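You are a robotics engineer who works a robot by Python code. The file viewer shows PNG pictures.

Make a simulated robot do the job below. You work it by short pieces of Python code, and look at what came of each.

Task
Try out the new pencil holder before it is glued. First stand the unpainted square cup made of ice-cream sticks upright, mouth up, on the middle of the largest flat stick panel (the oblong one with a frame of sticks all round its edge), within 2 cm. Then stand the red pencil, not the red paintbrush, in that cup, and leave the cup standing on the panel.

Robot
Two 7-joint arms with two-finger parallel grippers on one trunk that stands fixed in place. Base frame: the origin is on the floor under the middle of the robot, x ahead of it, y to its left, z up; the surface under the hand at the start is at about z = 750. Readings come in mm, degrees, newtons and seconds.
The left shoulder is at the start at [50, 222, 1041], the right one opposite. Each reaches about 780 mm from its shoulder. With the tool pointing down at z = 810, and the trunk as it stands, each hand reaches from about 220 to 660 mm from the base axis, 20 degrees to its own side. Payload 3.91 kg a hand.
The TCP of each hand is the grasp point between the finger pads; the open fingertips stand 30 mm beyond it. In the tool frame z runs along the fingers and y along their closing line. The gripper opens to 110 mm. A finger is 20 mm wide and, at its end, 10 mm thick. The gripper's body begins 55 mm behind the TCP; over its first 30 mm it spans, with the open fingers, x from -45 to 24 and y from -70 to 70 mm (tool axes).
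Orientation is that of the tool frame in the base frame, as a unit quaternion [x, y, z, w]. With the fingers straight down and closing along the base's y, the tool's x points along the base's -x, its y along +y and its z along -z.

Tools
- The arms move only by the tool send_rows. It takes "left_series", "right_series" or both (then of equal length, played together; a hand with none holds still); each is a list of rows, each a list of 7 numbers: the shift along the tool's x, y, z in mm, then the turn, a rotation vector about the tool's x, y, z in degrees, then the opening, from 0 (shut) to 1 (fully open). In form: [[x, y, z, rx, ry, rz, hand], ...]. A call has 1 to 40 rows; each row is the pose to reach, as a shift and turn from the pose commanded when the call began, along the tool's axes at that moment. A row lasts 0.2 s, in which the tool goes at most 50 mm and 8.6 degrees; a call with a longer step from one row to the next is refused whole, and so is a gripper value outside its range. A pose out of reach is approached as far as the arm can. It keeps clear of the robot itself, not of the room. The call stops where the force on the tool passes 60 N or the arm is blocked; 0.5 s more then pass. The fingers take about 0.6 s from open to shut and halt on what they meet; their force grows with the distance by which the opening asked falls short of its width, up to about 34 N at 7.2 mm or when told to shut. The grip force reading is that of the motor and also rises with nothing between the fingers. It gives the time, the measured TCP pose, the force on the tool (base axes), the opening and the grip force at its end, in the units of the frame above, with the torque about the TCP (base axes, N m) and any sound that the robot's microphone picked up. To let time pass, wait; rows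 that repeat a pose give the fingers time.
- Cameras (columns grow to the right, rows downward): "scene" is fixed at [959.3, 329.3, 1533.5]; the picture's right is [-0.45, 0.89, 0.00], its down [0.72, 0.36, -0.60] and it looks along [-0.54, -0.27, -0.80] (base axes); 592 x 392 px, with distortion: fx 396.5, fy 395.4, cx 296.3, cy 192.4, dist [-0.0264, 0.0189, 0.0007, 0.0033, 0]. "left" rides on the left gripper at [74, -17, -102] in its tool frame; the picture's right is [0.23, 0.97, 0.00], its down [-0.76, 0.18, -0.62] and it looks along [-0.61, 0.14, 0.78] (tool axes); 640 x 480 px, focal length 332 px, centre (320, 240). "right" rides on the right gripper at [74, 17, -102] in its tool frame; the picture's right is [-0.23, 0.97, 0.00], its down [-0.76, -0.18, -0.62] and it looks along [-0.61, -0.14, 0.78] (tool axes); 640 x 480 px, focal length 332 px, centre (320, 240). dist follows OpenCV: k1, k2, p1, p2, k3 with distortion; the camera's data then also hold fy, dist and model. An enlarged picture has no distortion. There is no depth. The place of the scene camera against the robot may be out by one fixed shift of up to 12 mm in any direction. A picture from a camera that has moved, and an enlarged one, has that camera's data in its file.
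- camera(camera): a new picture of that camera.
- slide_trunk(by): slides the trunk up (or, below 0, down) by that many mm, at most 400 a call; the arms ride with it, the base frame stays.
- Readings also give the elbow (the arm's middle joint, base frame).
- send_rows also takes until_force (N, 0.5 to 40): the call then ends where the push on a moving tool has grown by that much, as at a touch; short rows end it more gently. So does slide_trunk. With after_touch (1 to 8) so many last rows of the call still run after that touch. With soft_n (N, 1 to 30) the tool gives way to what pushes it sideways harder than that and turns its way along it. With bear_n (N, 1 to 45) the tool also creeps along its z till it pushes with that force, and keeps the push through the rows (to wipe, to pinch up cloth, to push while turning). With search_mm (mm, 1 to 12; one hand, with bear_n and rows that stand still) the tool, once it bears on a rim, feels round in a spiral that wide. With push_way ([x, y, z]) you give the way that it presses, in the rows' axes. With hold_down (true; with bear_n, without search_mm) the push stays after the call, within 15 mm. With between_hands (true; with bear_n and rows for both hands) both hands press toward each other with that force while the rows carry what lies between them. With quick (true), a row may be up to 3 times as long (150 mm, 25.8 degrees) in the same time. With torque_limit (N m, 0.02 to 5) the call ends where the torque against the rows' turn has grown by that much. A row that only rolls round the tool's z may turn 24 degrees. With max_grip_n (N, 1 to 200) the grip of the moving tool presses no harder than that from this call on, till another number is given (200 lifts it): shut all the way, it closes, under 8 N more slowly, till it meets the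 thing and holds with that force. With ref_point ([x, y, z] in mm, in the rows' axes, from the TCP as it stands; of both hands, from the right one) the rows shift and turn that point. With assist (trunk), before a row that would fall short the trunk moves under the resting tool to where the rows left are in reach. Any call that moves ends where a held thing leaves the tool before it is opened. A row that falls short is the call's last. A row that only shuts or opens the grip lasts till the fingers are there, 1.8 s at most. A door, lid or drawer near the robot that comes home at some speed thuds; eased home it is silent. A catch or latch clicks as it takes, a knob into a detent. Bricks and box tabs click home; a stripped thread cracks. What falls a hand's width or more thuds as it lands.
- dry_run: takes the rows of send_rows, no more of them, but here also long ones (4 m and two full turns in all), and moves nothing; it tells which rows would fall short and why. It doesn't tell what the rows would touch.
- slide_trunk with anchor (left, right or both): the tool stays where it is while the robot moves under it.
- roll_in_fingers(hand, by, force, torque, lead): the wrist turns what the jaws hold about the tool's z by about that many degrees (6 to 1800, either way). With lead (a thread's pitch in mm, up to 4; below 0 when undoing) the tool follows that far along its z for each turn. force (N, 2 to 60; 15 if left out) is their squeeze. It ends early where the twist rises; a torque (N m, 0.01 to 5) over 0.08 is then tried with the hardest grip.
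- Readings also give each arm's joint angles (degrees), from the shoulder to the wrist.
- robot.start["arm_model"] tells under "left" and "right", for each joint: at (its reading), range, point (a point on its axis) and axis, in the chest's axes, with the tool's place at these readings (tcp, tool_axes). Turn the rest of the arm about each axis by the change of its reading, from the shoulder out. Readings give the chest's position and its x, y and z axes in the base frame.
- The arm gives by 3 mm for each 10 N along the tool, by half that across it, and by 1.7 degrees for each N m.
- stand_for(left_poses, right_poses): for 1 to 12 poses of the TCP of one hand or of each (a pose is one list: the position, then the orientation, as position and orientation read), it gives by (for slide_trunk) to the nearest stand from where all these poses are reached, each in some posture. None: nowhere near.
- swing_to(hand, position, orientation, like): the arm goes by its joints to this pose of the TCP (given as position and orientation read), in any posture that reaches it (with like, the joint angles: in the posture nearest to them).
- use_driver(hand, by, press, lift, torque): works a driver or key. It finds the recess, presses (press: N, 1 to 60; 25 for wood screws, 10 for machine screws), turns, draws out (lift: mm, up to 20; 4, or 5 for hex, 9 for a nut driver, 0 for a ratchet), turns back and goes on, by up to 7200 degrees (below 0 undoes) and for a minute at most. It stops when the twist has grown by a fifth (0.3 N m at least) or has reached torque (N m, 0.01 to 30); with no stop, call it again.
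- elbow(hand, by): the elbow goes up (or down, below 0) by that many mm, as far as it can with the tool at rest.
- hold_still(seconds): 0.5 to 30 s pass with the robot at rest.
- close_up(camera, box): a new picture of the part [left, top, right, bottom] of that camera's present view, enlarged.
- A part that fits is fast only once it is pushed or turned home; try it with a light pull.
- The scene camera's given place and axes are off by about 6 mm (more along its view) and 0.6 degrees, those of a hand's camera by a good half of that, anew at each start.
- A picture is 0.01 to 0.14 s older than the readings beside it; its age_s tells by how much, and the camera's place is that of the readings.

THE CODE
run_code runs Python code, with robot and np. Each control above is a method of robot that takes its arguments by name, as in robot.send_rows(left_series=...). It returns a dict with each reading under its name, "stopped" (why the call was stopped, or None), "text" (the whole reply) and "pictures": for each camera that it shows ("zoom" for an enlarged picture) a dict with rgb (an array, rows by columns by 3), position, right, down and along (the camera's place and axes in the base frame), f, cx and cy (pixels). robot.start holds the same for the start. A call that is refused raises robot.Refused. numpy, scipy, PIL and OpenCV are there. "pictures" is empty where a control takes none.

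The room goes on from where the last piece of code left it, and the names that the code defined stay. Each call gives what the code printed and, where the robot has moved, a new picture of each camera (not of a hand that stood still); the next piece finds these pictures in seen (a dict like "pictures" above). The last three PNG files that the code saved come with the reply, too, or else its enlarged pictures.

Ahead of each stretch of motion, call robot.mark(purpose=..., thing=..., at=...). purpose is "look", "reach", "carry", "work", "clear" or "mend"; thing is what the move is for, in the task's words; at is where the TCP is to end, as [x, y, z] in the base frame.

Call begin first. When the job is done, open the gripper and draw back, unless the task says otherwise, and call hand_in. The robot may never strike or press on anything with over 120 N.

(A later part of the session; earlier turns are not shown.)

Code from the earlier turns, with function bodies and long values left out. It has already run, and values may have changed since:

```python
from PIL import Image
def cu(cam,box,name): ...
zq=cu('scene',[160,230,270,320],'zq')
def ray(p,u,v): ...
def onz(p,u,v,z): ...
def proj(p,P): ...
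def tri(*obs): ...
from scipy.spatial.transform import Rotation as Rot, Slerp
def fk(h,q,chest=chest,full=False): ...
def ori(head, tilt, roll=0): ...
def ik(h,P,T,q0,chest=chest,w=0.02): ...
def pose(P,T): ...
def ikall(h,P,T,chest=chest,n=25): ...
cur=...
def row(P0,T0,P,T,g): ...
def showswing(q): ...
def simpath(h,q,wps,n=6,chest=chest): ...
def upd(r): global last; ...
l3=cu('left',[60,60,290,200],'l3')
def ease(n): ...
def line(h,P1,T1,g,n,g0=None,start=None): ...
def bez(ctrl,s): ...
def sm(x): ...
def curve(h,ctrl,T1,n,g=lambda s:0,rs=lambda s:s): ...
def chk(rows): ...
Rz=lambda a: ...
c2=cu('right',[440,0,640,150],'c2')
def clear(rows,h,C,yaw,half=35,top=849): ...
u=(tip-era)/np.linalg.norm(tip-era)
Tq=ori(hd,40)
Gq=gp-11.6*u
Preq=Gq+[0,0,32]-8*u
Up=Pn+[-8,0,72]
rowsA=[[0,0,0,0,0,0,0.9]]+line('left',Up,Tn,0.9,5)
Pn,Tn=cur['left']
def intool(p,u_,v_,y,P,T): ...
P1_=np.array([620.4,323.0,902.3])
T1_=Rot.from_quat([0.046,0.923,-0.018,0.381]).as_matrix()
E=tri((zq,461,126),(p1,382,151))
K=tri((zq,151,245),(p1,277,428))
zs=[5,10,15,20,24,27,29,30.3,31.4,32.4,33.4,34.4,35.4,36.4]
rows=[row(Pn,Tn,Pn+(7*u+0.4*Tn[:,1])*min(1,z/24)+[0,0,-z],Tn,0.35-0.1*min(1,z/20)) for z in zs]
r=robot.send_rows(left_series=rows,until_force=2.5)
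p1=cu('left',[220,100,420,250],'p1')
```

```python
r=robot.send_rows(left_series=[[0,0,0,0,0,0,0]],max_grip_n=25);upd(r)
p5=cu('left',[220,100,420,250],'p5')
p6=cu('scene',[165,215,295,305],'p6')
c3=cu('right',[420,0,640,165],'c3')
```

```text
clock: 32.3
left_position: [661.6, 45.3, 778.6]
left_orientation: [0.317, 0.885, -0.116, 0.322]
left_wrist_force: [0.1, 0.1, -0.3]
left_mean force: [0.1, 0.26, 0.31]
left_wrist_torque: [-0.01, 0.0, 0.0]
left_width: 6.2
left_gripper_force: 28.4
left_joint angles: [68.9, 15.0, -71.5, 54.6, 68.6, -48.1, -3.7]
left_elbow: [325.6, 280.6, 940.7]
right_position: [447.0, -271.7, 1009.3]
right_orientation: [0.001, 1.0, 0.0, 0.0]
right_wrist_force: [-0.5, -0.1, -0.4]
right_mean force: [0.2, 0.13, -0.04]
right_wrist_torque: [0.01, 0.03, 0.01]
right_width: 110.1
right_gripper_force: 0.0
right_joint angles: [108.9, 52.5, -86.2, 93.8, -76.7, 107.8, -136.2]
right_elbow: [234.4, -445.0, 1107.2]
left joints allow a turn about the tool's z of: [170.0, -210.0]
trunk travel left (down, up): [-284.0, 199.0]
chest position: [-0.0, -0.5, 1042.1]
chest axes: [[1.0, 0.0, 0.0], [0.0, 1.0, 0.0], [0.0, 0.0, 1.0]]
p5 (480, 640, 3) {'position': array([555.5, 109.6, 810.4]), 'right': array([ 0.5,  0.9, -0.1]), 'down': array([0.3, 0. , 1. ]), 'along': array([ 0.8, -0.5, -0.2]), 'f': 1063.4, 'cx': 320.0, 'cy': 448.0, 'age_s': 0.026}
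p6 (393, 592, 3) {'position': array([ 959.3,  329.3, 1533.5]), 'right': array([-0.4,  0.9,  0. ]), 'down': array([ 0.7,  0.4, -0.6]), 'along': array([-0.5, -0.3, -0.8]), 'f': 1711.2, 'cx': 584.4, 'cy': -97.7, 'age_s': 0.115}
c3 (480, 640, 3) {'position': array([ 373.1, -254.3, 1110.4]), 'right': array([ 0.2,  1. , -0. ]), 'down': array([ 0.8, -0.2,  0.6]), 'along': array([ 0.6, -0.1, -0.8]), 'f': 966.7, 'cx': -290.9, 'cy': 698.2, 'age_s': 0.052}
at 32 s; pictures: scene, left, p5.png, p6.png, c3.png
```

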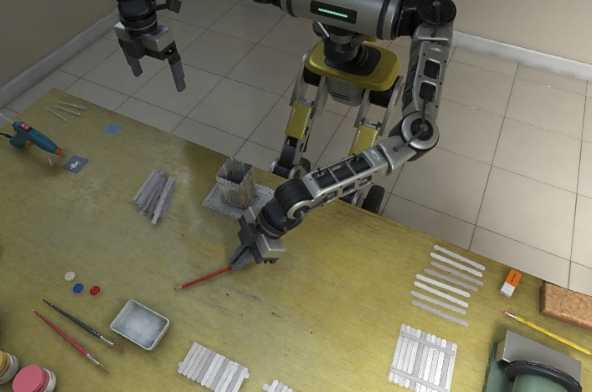

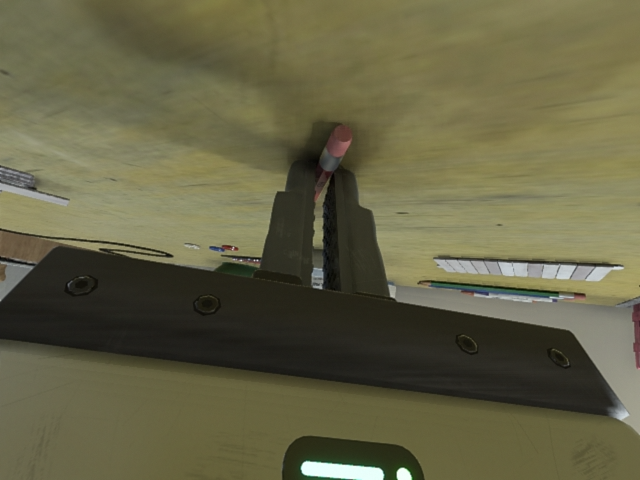

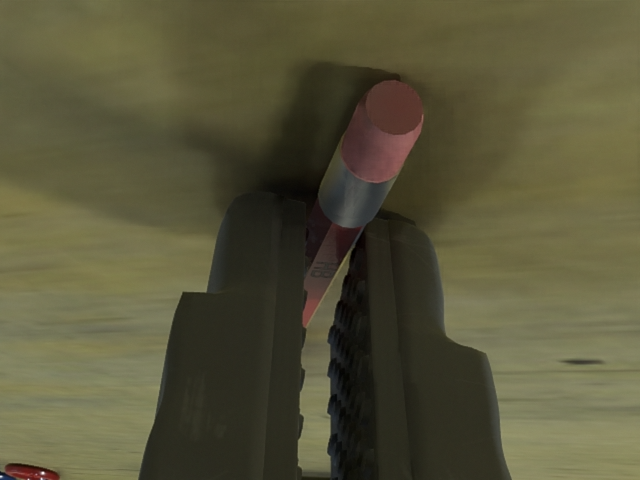

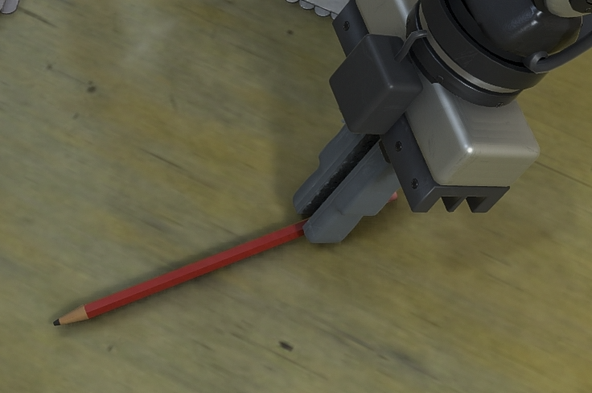

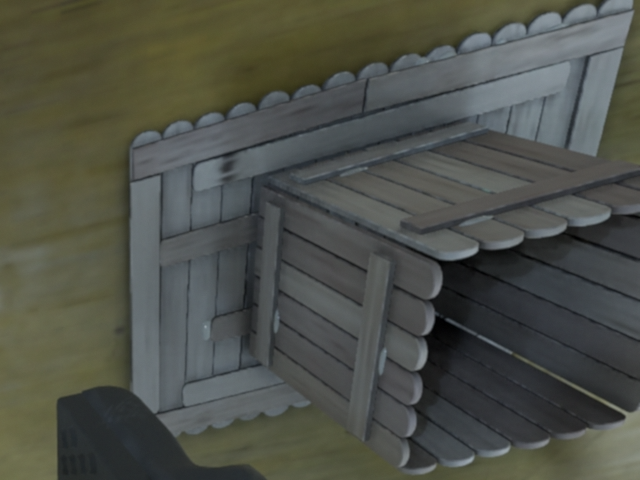

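```python
Pn,Tn=cur['left']
tipn=onz(p6,53,324,752)
tip_t=Tn.T@(tipn+[-0.3,-1,0.5]-Pn);ax_t=Tn.T@u;print(tip_t,ax_t*100)
tip_t[1]=0
CC=np.array([511,-53.2,0]);dg=Rz(137.4)@[1,0,0]
Tv=ori(80,-50)
lean=Rot.from_rotvec(np.cross([0,0,1],dg)*np.radians(12)).as_matrix()
Tf=lean@Tv;print('axis',Tf@ax_t*100)
tipO=CC+[0,0,874];Po=tipO-Tf@tip_t
tipF=CC+10*dg+[0,0,755];Pf=tipF-Tf@tip_t
print(Po,Pf)
rows=curve('left',[Pn+[0,0,110],Po+[75,35,25],Po],Tf,30,rs=lambda s:float(np.clip((s-0.03)/0.97,0,1)));chk(rows)
for rw in rows[::2]+rows[-1:]:
    P=Pn+Tn@np.array(rw[:3]);T=Tn@Rot.from_rotvec(np.radians(rw[3:6])).as_matrix()
    W=P-190*T[:,2]
    print(P,'tip',P+T@tip_t,'cam',P+T@[74,-17,-102],round(np.linalg.norm(W-[50,222,1042])))
print(robot.dry_run(left_series=rows+[row(Pn,Tn,Pf,Tf,0)])['text'])
```

```text
[-97.1  -0.4 115.6] [-76.6  -0.2  64.3]
axis [ 15.5 -14.1 -97.8]
[ 493.    -6.8 1016.5] [485.7   0.  897.5]
max step 17.1 7.2
[661.6  45.3 779.5] tip [776.4 -49.2 753.4] cam [556.4 109.9 810.1] 540
[661.4  45.3 786.6] tip [776.2 -49.2 760.5] cam [556.2 109.8 817.2] 538
[660.4  45.1 800.5] tip [778.2 -44.1 769.6] cam [554.1 105.1 836.1] 539
[657.6  44.5 820.5] tip [778.9 -36.  780.9] cam [550.7  97.3 864.8] 542
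[652.   43.4 845.3] tip [775.3 -26.6 793.7] cam [546.7  87.6 901.2] 546
[643.   41.5 873.6] tip [765.2 -17.1 807. ] cam [542.7  77.2 943. ] 551
[630.6  38.7 903.5] tip [747.   -9.2 820.3] cam [539.2  67.1 987.3] 554
[614.7  34.8 933.5] tip [720.6  -4.5 833.4] cam [ 536.2   58.4 1030.7] 555
[595.9  29.8 961.5] tip [687.4  -4.2 846.3] cam [ 533.1   51.9 1069.8] 550
[574.9  23.8 985.7] tip [649.6  -8.5 858.6] cam [ 528.7   47.4 1101.8] 540
[ 552.8   16.8 1004.1] tip [610.6 -16.8 868.8] cam [ 522.3   44.3 1124.4] 524
[ 531.3    9.1 1015.3] tip [574.  -27.7 875.3] cam [ 514.1   41.8 1136.9] 505
[ 512.9    2.  1019.1] tip [543.6 -38.9 877.1] cam [ 505.9   39.8 1140.3] 486
[ 500.1   -3.5 1018.3] tip [522.7 -47.8 875.8] cam [ 499.8   38.3 1138.4] 471
[ 493.8   -6.4 1016.7] tip [512.3 -52.6 874.2] cam [ 496.8   37.7 1136. ] 464
[ 493.    -6.8 1016.5] tip [511.  -53.2 874. ] cam [ 496.4   37.6 1135.6] 463
every row is in reach
at 32 s; pictures: scene
```

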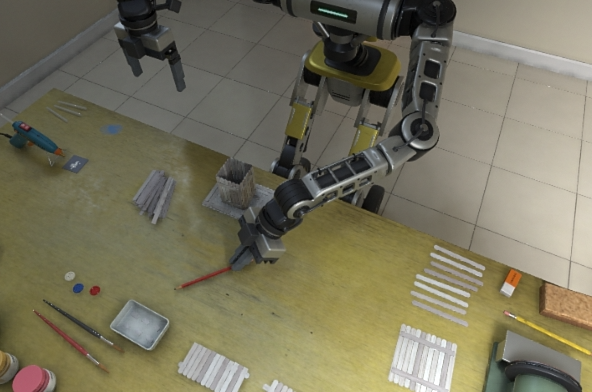

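```python
robot.mark(purpose='carry',thing='red pencil',at=[float(x) for x in Pf])
r=robot.send_rows(left_series=rows);upd(r)
q1_=cu('scene',[160,80,300,230],'q1')
q2_=cu('left',[200,60,460,280],'q2')
q3_=cu('right',[400,0,640,260],'q3')
```

```text
clock: 38.5
left_position: [494.8, -4.3, 1018.3]
left_orientation: [-0.535, 0.695, -0.365, -0.312]
left_wrist_force: [-0.2, 0.7, 0.2]
left_wrist_torque: [0.01, 0.0, -0.01]
left_width: 6.2
left_gripper_force: 28.1
left_joint angles: [73.2, 23.1, -47.3, 83.2, 105.1, -77.7, 129.8]
left_elbow: [322.0, 326.9, 974.7]
right_position: [447.0, -271.7, 1009.1]
right_orientation: [0.001, 1.0, 0.0, 0.0]
right_wrist_force: [-0.6, 0.8, -0.1]
right_wrist_torque: [0.0, 0.0, 0.0]
right_width: 110.1
right_gripper_force: 0.1
right_joint angles: [108.9, 52.5, -86.2, 93.9, -76.8, 107.8, -136.2]
right_elbow: [234.4, -445.0, 1107.2]
left joints allow a turn about the tool's z of: [300.0, -40.0]
trunk travel left (down, up): [-284.0, 199.0]
chest position: [0.1, -0.5, 1042.4]
chest axes: [[1.0, 0.0, -0.0001], [0.0, 1.0, 0.0], [0.0001, 0.0, 1.0]]
q1 (393, 592, 3) {'position': array([ 959.3,  329.3, 1533.5]), 'right': array([-0.4,  0.9,  0. ]), 'down': array([ 0.7,  0.4, -0.6]), 'along': array([-0.5, -0.3, -0.8]), 'f': 1027.6, 'cx': 469.3, 'cy': 294.2, 'age_s': 0.104}
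q2 (480, 640, 3) {'position': array([ 498. ,   40.1, 1137.1]), 'right': array([-1.,  0.,  0.]), 'down': array([ 0. ,  0.9, -0.3]), 'along': array([-0. , -0.3, -0.9]), 'f': 725.0, 'cx': 298.2, 'cy': 392.7, 'age_s': 0.048}
q3 (480, 640, 3) {'position': array([ 373.2, -254.3, 1110.3]), 'right': array([ 0.2,  1. , -0. ]), 'down': array([ 0.8, -0.2,  0.6]), 'along': array([ 0.6, -0.1, -0.8]), 'f': 613.5, 'cx': 49.2, 'cy': 443.1, 'age_s': 0.041}
at 39 s; pictures: scene, left, q1.png, q2.png, q3.png
```

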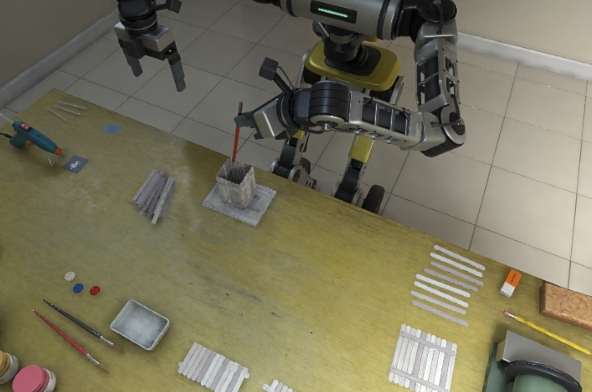

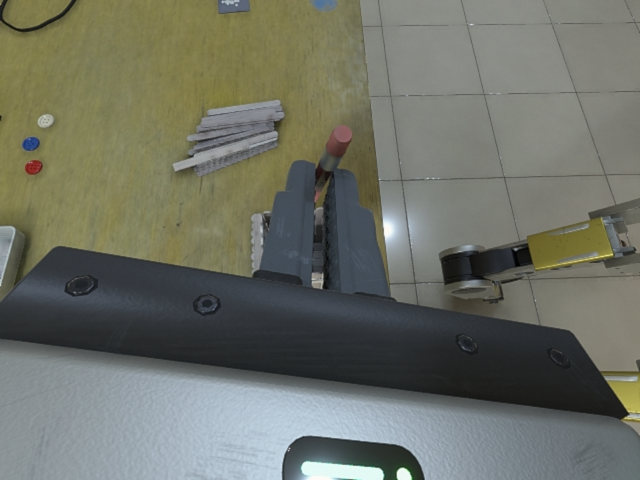

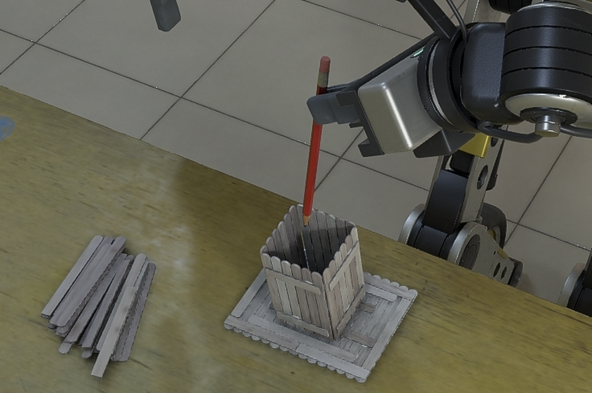

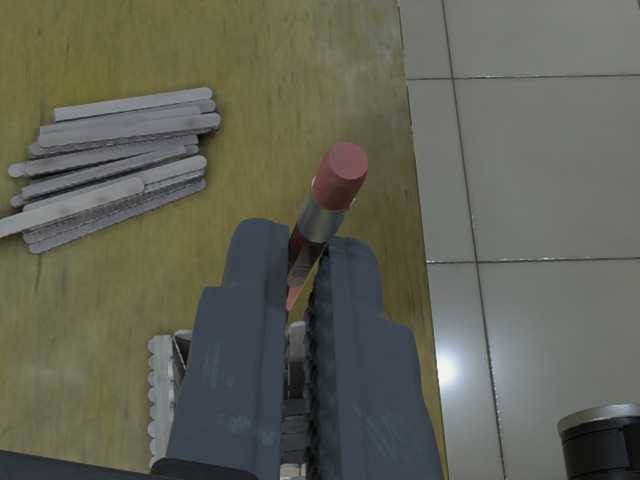

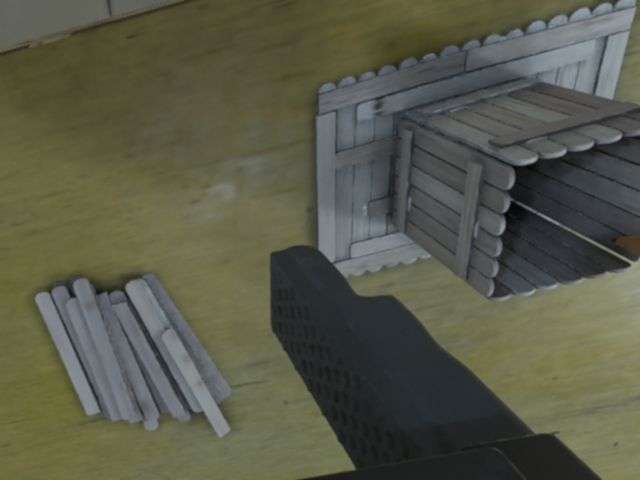

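```python
Pn,Tn=cur['left']
print('pred tip',Pn+Tn@tip_t,proj(q1_,Pn+Tn@tip_t),proj(q3_,Pn+Tn@tip_t))
s1=cu('scene',[200,145,275,215],'s1')
s2=cu('right',[540,40,640,140],'s2')
```

```text
pred tip [512.4 -51.4 876. ] [302.8 221.8] [639.  248.7]
s1 (393, 592, 3) {'position': array([ 959.3,  329.3, 1533.5]), 'right': array([-0.4,  0.9,  0. ]), 'down': array([ 0.7,  0.4, -0.6]), 'along': array([-0.5, -0.3, -0.8]), 'f': 2210.4, 'cx': 624.9, 'cy': 265.8, 'age_s': 0.104}
s2 (480, 640, 3) {'position': array([ 373.2, -254.3, 1110.3]), 'right': array([ 0.2,  1. , -0. ]), 'down': array([ 0.8, -0.2,  0.6]), 'along': array([ 0.6, -0.1, -0.8]), 'f': 1595.0, 'cx': -896.0, 'cy': 960.0, 'age_s': 0.041}
at 39 s; pictures: s1.png, s2.png
```

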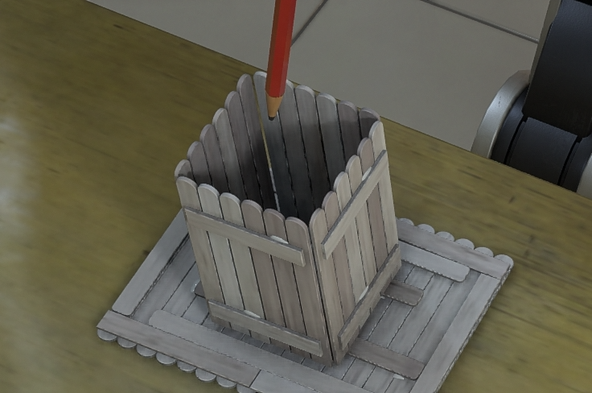

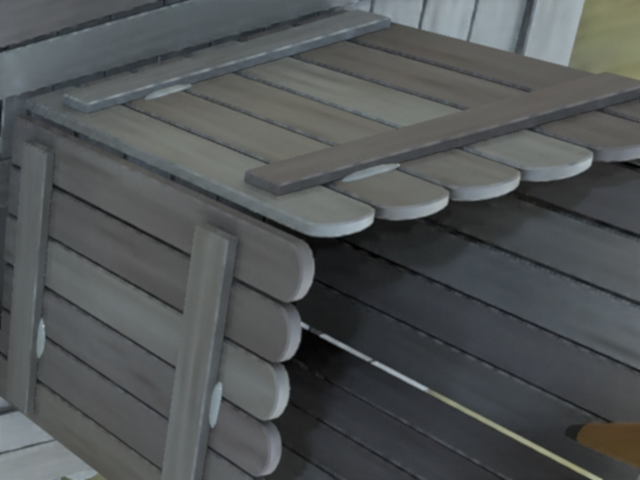

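```python
tp=tri((s1,271,120),(s2,567,432));print('tip',tp)
print('rim',tri((s1,261,72),(s2,366,222)),tri((s1,244,75),(s2,308,283)))
for z in (849,851,853):
    pts=np.array([onz(s1,*q,z) for q in [(261,72),(369,110),(185,178),(295,219)]]);print(z,pts.mean(0),pts.tolist().__len__())
print('top',proj(q1_,Pn+Tn@(tip_t-175.5*ax_t)))
print('cup bottom by scene',onz(s1,332,366,752)-Rz(2.5)@[31.5,31.5,0])
```

```text
tip (array([510.8, -53.7, 866.3]), [1.5, 1.5])
rim (array([478.2, -80.7, 849.1]), [0.9, 0.9]) (array([484.5, -86.6, 849.8]), [2.4, 2.4])
849 [507.3 -53.5 849. ] 4
851 [508.6 -52.4 851. ] 4
853 [509.9 -51.3 853. ] 4
top [322.   51.9]
cup bottom by scene [508.5 -53.9 752. ]
at 39 s; pictures: none, as the robot has not moved
```

```python
P1=Pn+[-9.5,7.5,-100]
rows=line('left',P1,Tn,0,7);chk(rows)
r=robot.send_rows(left_series=rows);upd(r)
if r['stopped'] is None:
    Pm,Tm=cur['left']
    rows=[row(Pm,Tm,Pm+[0,0,-z],Tm,0) for z in [3,6,8.5,10.5,12,13.5,15,16.5,18,19.5,21,22.5,24]]
    r=robot.send_rows(left_series=rows,until_force=1.5);upd(r)
s1=cu('scene',[195,125,285,215],'s1')
s2=cu('right',[500,10,640,150],'s2')
s3=cu('left',[180,60,480,285],'s3')
```

```text
max step 22.4 0.0
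clock: 40.2
left_position: [484.8, 3.9, 916.4]
left_orientation: [-0.537, 0.694, -0.366, -0.31]
left_wrist_force: [0.2, 0.0, -0.5]
left_wrist_torque: [-0.02, -0.01, -0.02]
left_width: 6.2
left_gripper_force: 28.2
left_joint angles: [60.0, 27.1, -49.0, 88.8, 101.0, -71.1, 122.8]
left_elbow: [292.3, 345.6, 920.7]
right_position: [447.0, -271.7, 1009.3]
right_orientation: [0.001, 1.0, 0.0, 0.0]
right_wrist_force: [-0.4, -0.3, -0.1]
right_wrist_torque: [0.03, -0.01, -0.02]
right_width: 110.1
right_gripper_force: 0.0
right_joint angles: [108.9, 52.5, -86.2, 93.8, -76.8, 107.8, -136.2]
right_elbow: [234.4, -445.0, 1107.2]
left joints allow a turn about the tool's z of: [290.0, -50.0]
trunk travel left (down, up): [-284.0, 199.0]
chest position: [-0.0, -0.5, 1042.4]
chest axes: [[1.0, 0.0, 0.0], [0.0, 1.0, -0.0001], [0.0, 0.0001, 1.0]]
clock: 43.2
left_position: [483.2, 3.6, 898.4]
left_orientation: [-0.537, 0.693, -0.367, -0.311]
left_wrist_force: [-0.8, -0.7, 0.4]
left_wrist_torque: [-0.02, 0.0, -0.03]
left_width: 6.2
left_gripper_force: 28.1
left_joint angles: [57.8, 27.1, -49.4, 88.5, 100.3, -70.0, 120.8]
left_elbow: [286.8, 343.1, 907.4]
right_position: [446.9, -271.7, 1009.3]
right_orientation: [0.001, 1.0, 0.0, 0.0]
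right_wrist_force: [0.2, -0.1, 0.0]
right_wrist_torque: [0.0, 0.05, 0.01]
right_width: 110.1
right_gripper_force: 0.0
right_joint angles: [108.9, 52.5, -86.2, 93.8, -76.8, 107.8, -136.2]
right_elbow: [234.4, -445.0, 1107.2]
left joints allow a turn about the tool's z of: [290.0, -50.0]
trunk travel left (down, up): [-284.0, 198.0]
chest position: [-0.0, -0.5, 1042.4]
chest axes: [[1.0, 0.0, 0.0001], [0.0, 1.0, 0.0], [-0.0001, 0.0, 1.0]]
stopped in row 12 (left hand): the force on the tool changed by as much as was asked; the commanded pose now lies on the row's line, as far along as the tool got
s1 (393, 592, 3) {'position': array([ 959.3,  329.3, 1533.5]), 'right': array([-0.4,  0.9,  0. ]), 'down': array([ 0.7,  0.4, -0.6]), 'along': array([-0.5, -0.3, -0.8]), 'f': 1717.6, 'cx': 541.0, 'cy': 294.1, 'age_s': 0.094}
s2 (480, 640, 3) {'position': array([ 373. , -254.4, 1110.4]), 'right': array([ 0.2,  1. , -0. ]), 'down': array([ 0.8, -0.2,  0.6]), 'along': array([ 0.6, -0.1, -0.8]), 'f': 1139.3, 'cx': -457.1, 'cy': 788.6, 'age_s': 0.031}
s3 (480, 640, 3) {'position': array([ 487.7,   46.4, 1017.6]), 'right': array([-1.,  0.,  0.]), 'down': array([ 0. ,  0.9, -0.3]), 'along': array([-0. , -0.3, -0.9]), 'f': 708.9, 'cx': 298.7, 'cy': 384.0, 'age_s': 0.038}
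at 43 s; pictures: scene, left, s1.png, s2.png, s3.png
```

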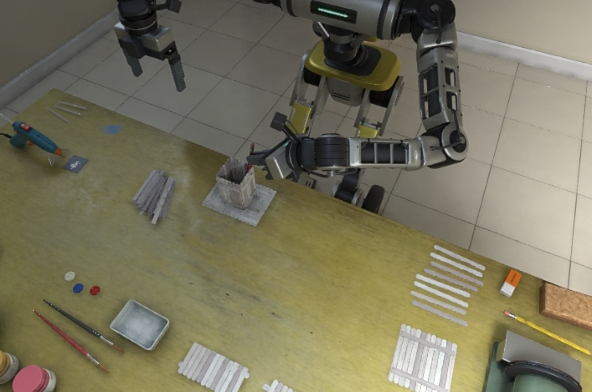

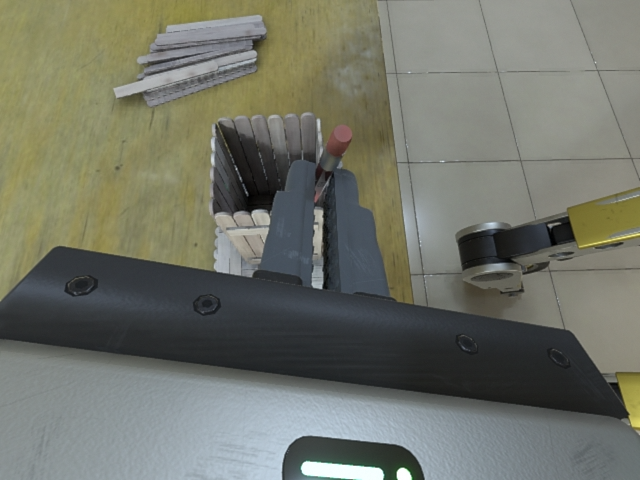

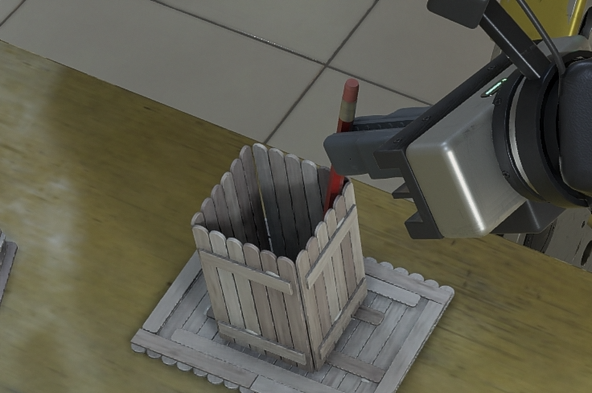

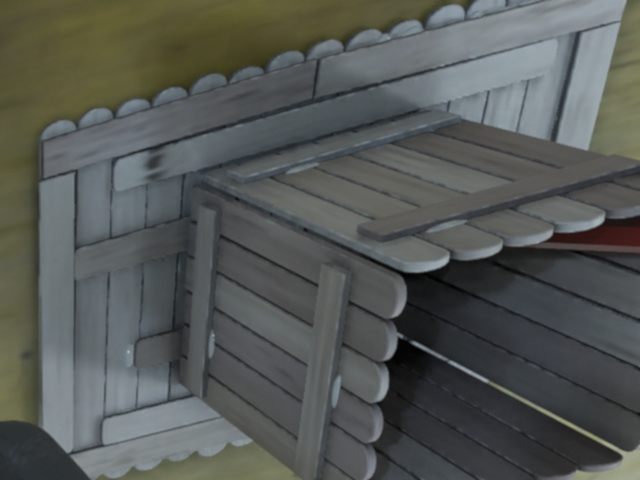

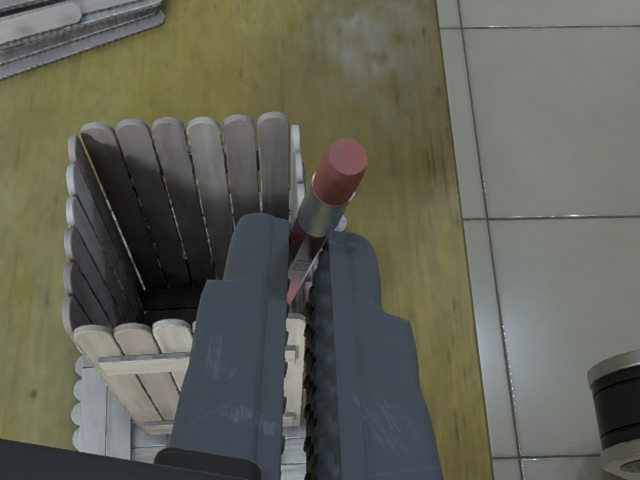

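```python
Pn,Tn=cur['left']
Pend=Pn+[-10,150,95]
robot.mark(purpose='clear',thing='red pencil',at=[float(x) for x in Pend])
r=robot.send_rows(left_series=[[0,0,0,0,0,0,0.5]]);upd(r)
s1=cu('scene',[195,125,285,215],'s1')
```

```text
clock: 43.7
left_position: [483.2, 3.5, 898.6]
left_orientation: [-0.538, 0.695, -0.363, -0.311]
left_wrist_force: [0.5, 0.6, -0.6]
left_mean force: [0.15, 0.17, -0.04]
left_wrist_torque: [-0.01, 0.03, 0.01]
left_width: 54.8
left_gripper_force: 0.1
left_joint angles: [58.1, 27.0, -49.6, 88.4, 100.2, -70.3, 121.2]
left_elbow: [285.6, 343.1, 910.0]
right_position: [447.0, -271.8, 1009.3]
right_orientation: [0.001, 1.0, 0.0, 0.0]
right_wrist_force: [0.2, 0.0, 0.6]
right_mean force: [-0.16, 0.16, -0.16]
right_wrist_torque: [-0.02, 0.0, 0.03]
right_width: 110.1
right_gripper_force: 0.0
right_joint angles: [108.9, 52.5, -86.2, 93.8, -76.8, 107.8, -136.1]
right_elbow: [234.4, -445.0, 1107.2]
left joints allow a turn about the tool's z of: [290.0, -50.0]
trunk travel left (down, up): [-284.0, 198.0]
chest position: [-0.0, -0.5, 1042.4]
chest axes: [[1.0, 0.0, 0.0], [0.0, 1.0, 0.0001], [0.0, -0.0001, 1.0]]
s1 (393, 592, 3) {'position': array([ 959.3,  329.3, 1533.5]), 'right': array([-0.4,  0.9,  0. ]), 'down': array([ 0.7,  0.4, -0.6]), 'along': array([-0.5, -0.3, -0.8]), 'f': 1717.6, 'cx': 541.0, 'cy': 294.1, 'age_s': 0.112}
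at 44 s; pictures: scene, left, s1.png
```

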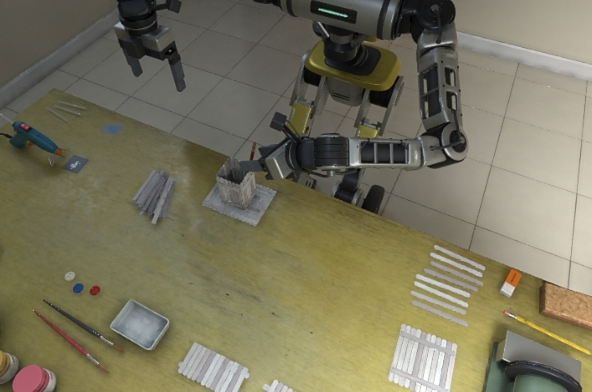

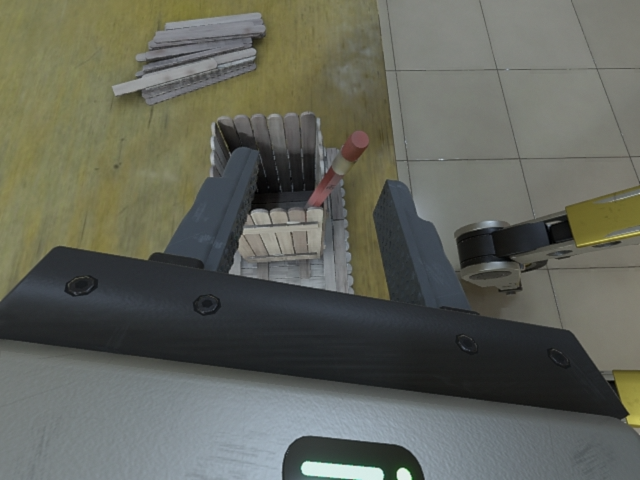

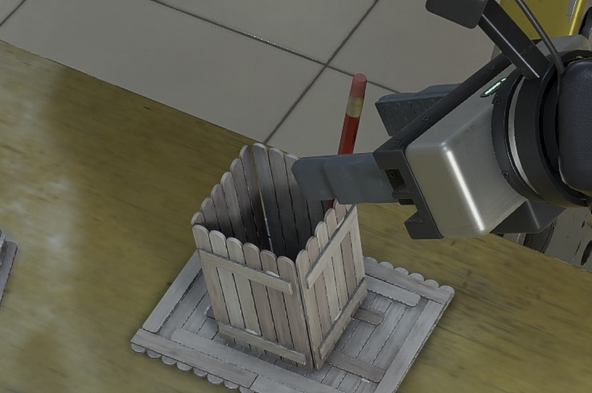

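```python
Pn,Tn=cur['left']
Pend=Pn-150*Tn[:,2];print(Pend)
rows=line('left',Pend,Tn,1,7,g0=0.5);chk(rows)
d=robot.dry_run(left_series=rows);print(d['text'])
if 'every row' in d['text']:
    robot.mark(purpose='clear',thing='red pencil',at=[float(x) for x in Pend])
    r=robot.send_rows(left_series=rows);upd(r)
    f1=cu('scene',[185,132,295,235],'f1')
    f2=cu('right',[440,0,640,150],'f2')
    f3=cu('left',[220,0,460,180],'f3')
```

```text
[489.4 129.3 980.1]
max step 33.4 0.0
every row is in reach
clock: 45.5
left_position: [490.5, 129.8, 980.7]
left_orientation: [-0.536, 0.695, -0.365, -0.31]
left_wrist_force: [1.7, -0.9, -0.4]
left_wrist_torque: [0.02, 0.03, 0.02]
left_width: 110.0
left_gripper_force: 0.2
left_joint angles: [63.4, 39.8, -39.2, 86.3, 112.8, -85.6, 117.2]
left_elbow: [270.0, 405.4, 949.5]
right_position: [447.0, -271.7, 1009.3]
right_orientation: [0.001, 1.0, 0.0, 0.0]
right_wrist_force: [-0.7, -0.1, -0.3]
right_wrist_torque: [0.02, -0.04, 0.0]
right_width: 110.1
right_gripper_force: 0.1
right_joint angles: [108.9, 52.5, -86.2, 93.8, -76.8, 107.8, -136.1]
right_elbow: [234.4, -445.0, 1107.2]
left joints allow a turn about the tool's z of: [290.0, -60.0]
trunk travel left (down, up): [-284.0, 198.0]
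chest position: [-0.0, -0.5, 1042.4]
chest axes: [[1.0, 0.0, 0.0], [0.0, 1.0, 0.0], [0.0, 0.0, 1.0]]
f1 (393, 592, 3) {'position': array([ 959.3,  329.3, 1533.5]), 'right': array([-0.4,  0.9,  0. ]), 'down': array([ 0.7,  0.4, -0.6]), 'along': array([-0.5, -0.3, -0.8]), 'f': 1501.0, 'cx': 510.4, 'cy': 230.3, 'age_s': 0.064}
f2 (480, 640, 3) {'position': array([ 373.1, -254.3, 1110.4]), 'right': array([ 0.2,  1. , -0. ]), 'down': array([ 0.8, -0.2,  0.6]), 'along': array([ 0.6, -0.1, -0.8]), 'f': 1063.4, 'cx': -384.0, 'cy': 768.0, 'age_s': 0.034}
f3 (480, 640, 3) {'position': array([ 493.5,  174.7, 1099. ]), 'right': array([-1.,  0.,  0.]), 'down': array([ 0. ,  0.9, -0.3]), 'along': array([-0. , -0.3, -0.9]), 'f': 886.1, 'cx': 266.7, 'cy': 640.0, 'age_s': 0.041}
at 45 s; pictures: scene, left, f1.png, f2.png, f3.png
```

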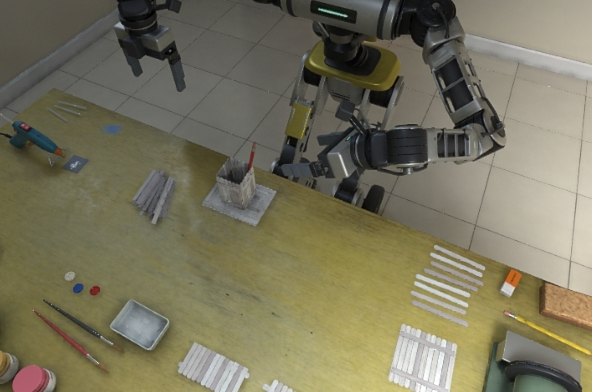

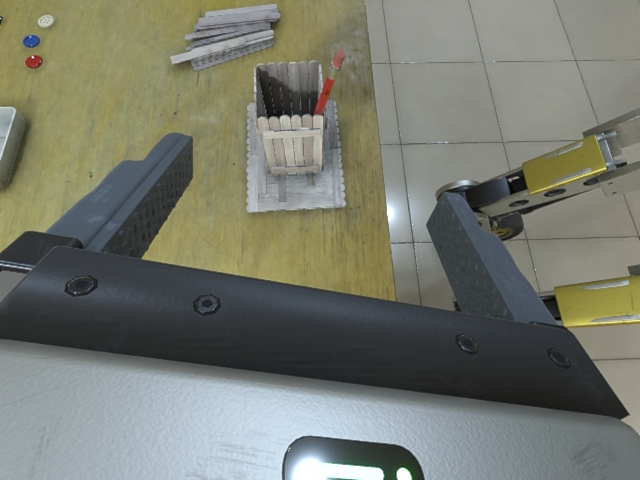

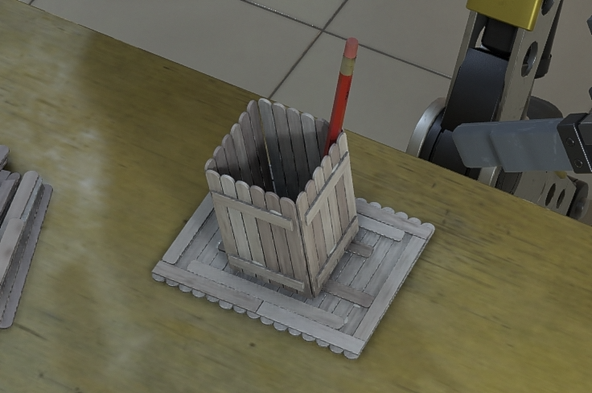

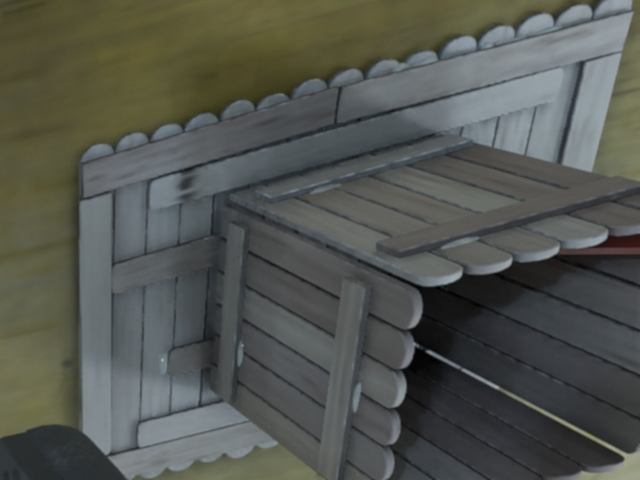

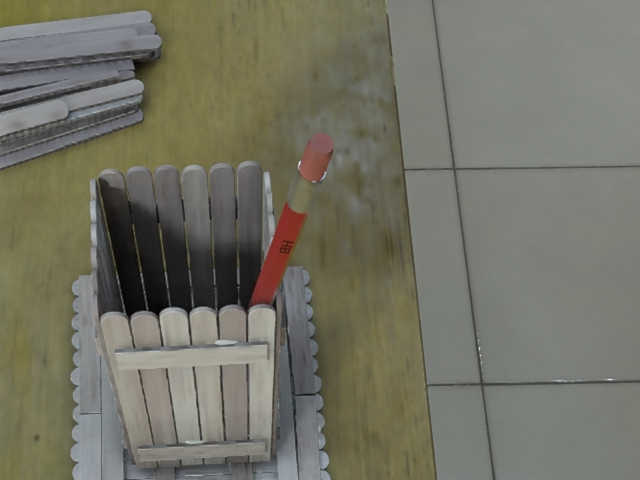

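```python
pc=(onz(f1,151,275,751)+onz(f1,436,224,751))/2
cc=onz(f1,313,298,752)-Rz(2.5)@[31.5,31.5,0]
print('scene',pc,cc,np.linalg.norm((pc-cc)[:2]))
pr=(onz(c2,340,87,752)+onz(c2,311,433,752))/2
cr=(onz(f2,215,195,752)+onz(f2,211,392,752))/2+Rz(2.5)@[0,32,0]
print('right',pr,cr,np.linalg.norm((pr-cr)[:2]))
a=robot.start['pictures']['scene']['rgb'];b=robot.camera(camera='scene')['pictures']['scene']['rgb']
Image.fromarray(np.vstack([a,b])).save('cmp.png')
```

```text
scene [509.8 -50.8 751. ] [507.8 -53.2 752. ] 3.093325431537764
right [508.7 -57.8 752. ] [506.5 -59.  752. ] 2.5803262804295555
at 45 s; pictures: cmp.png
```

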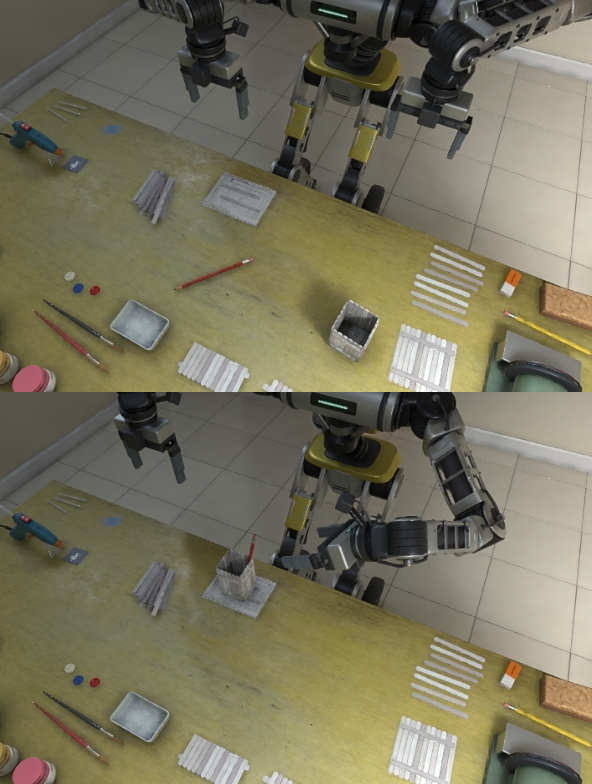

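Request:
hand_in()

```text
Handed in.
```

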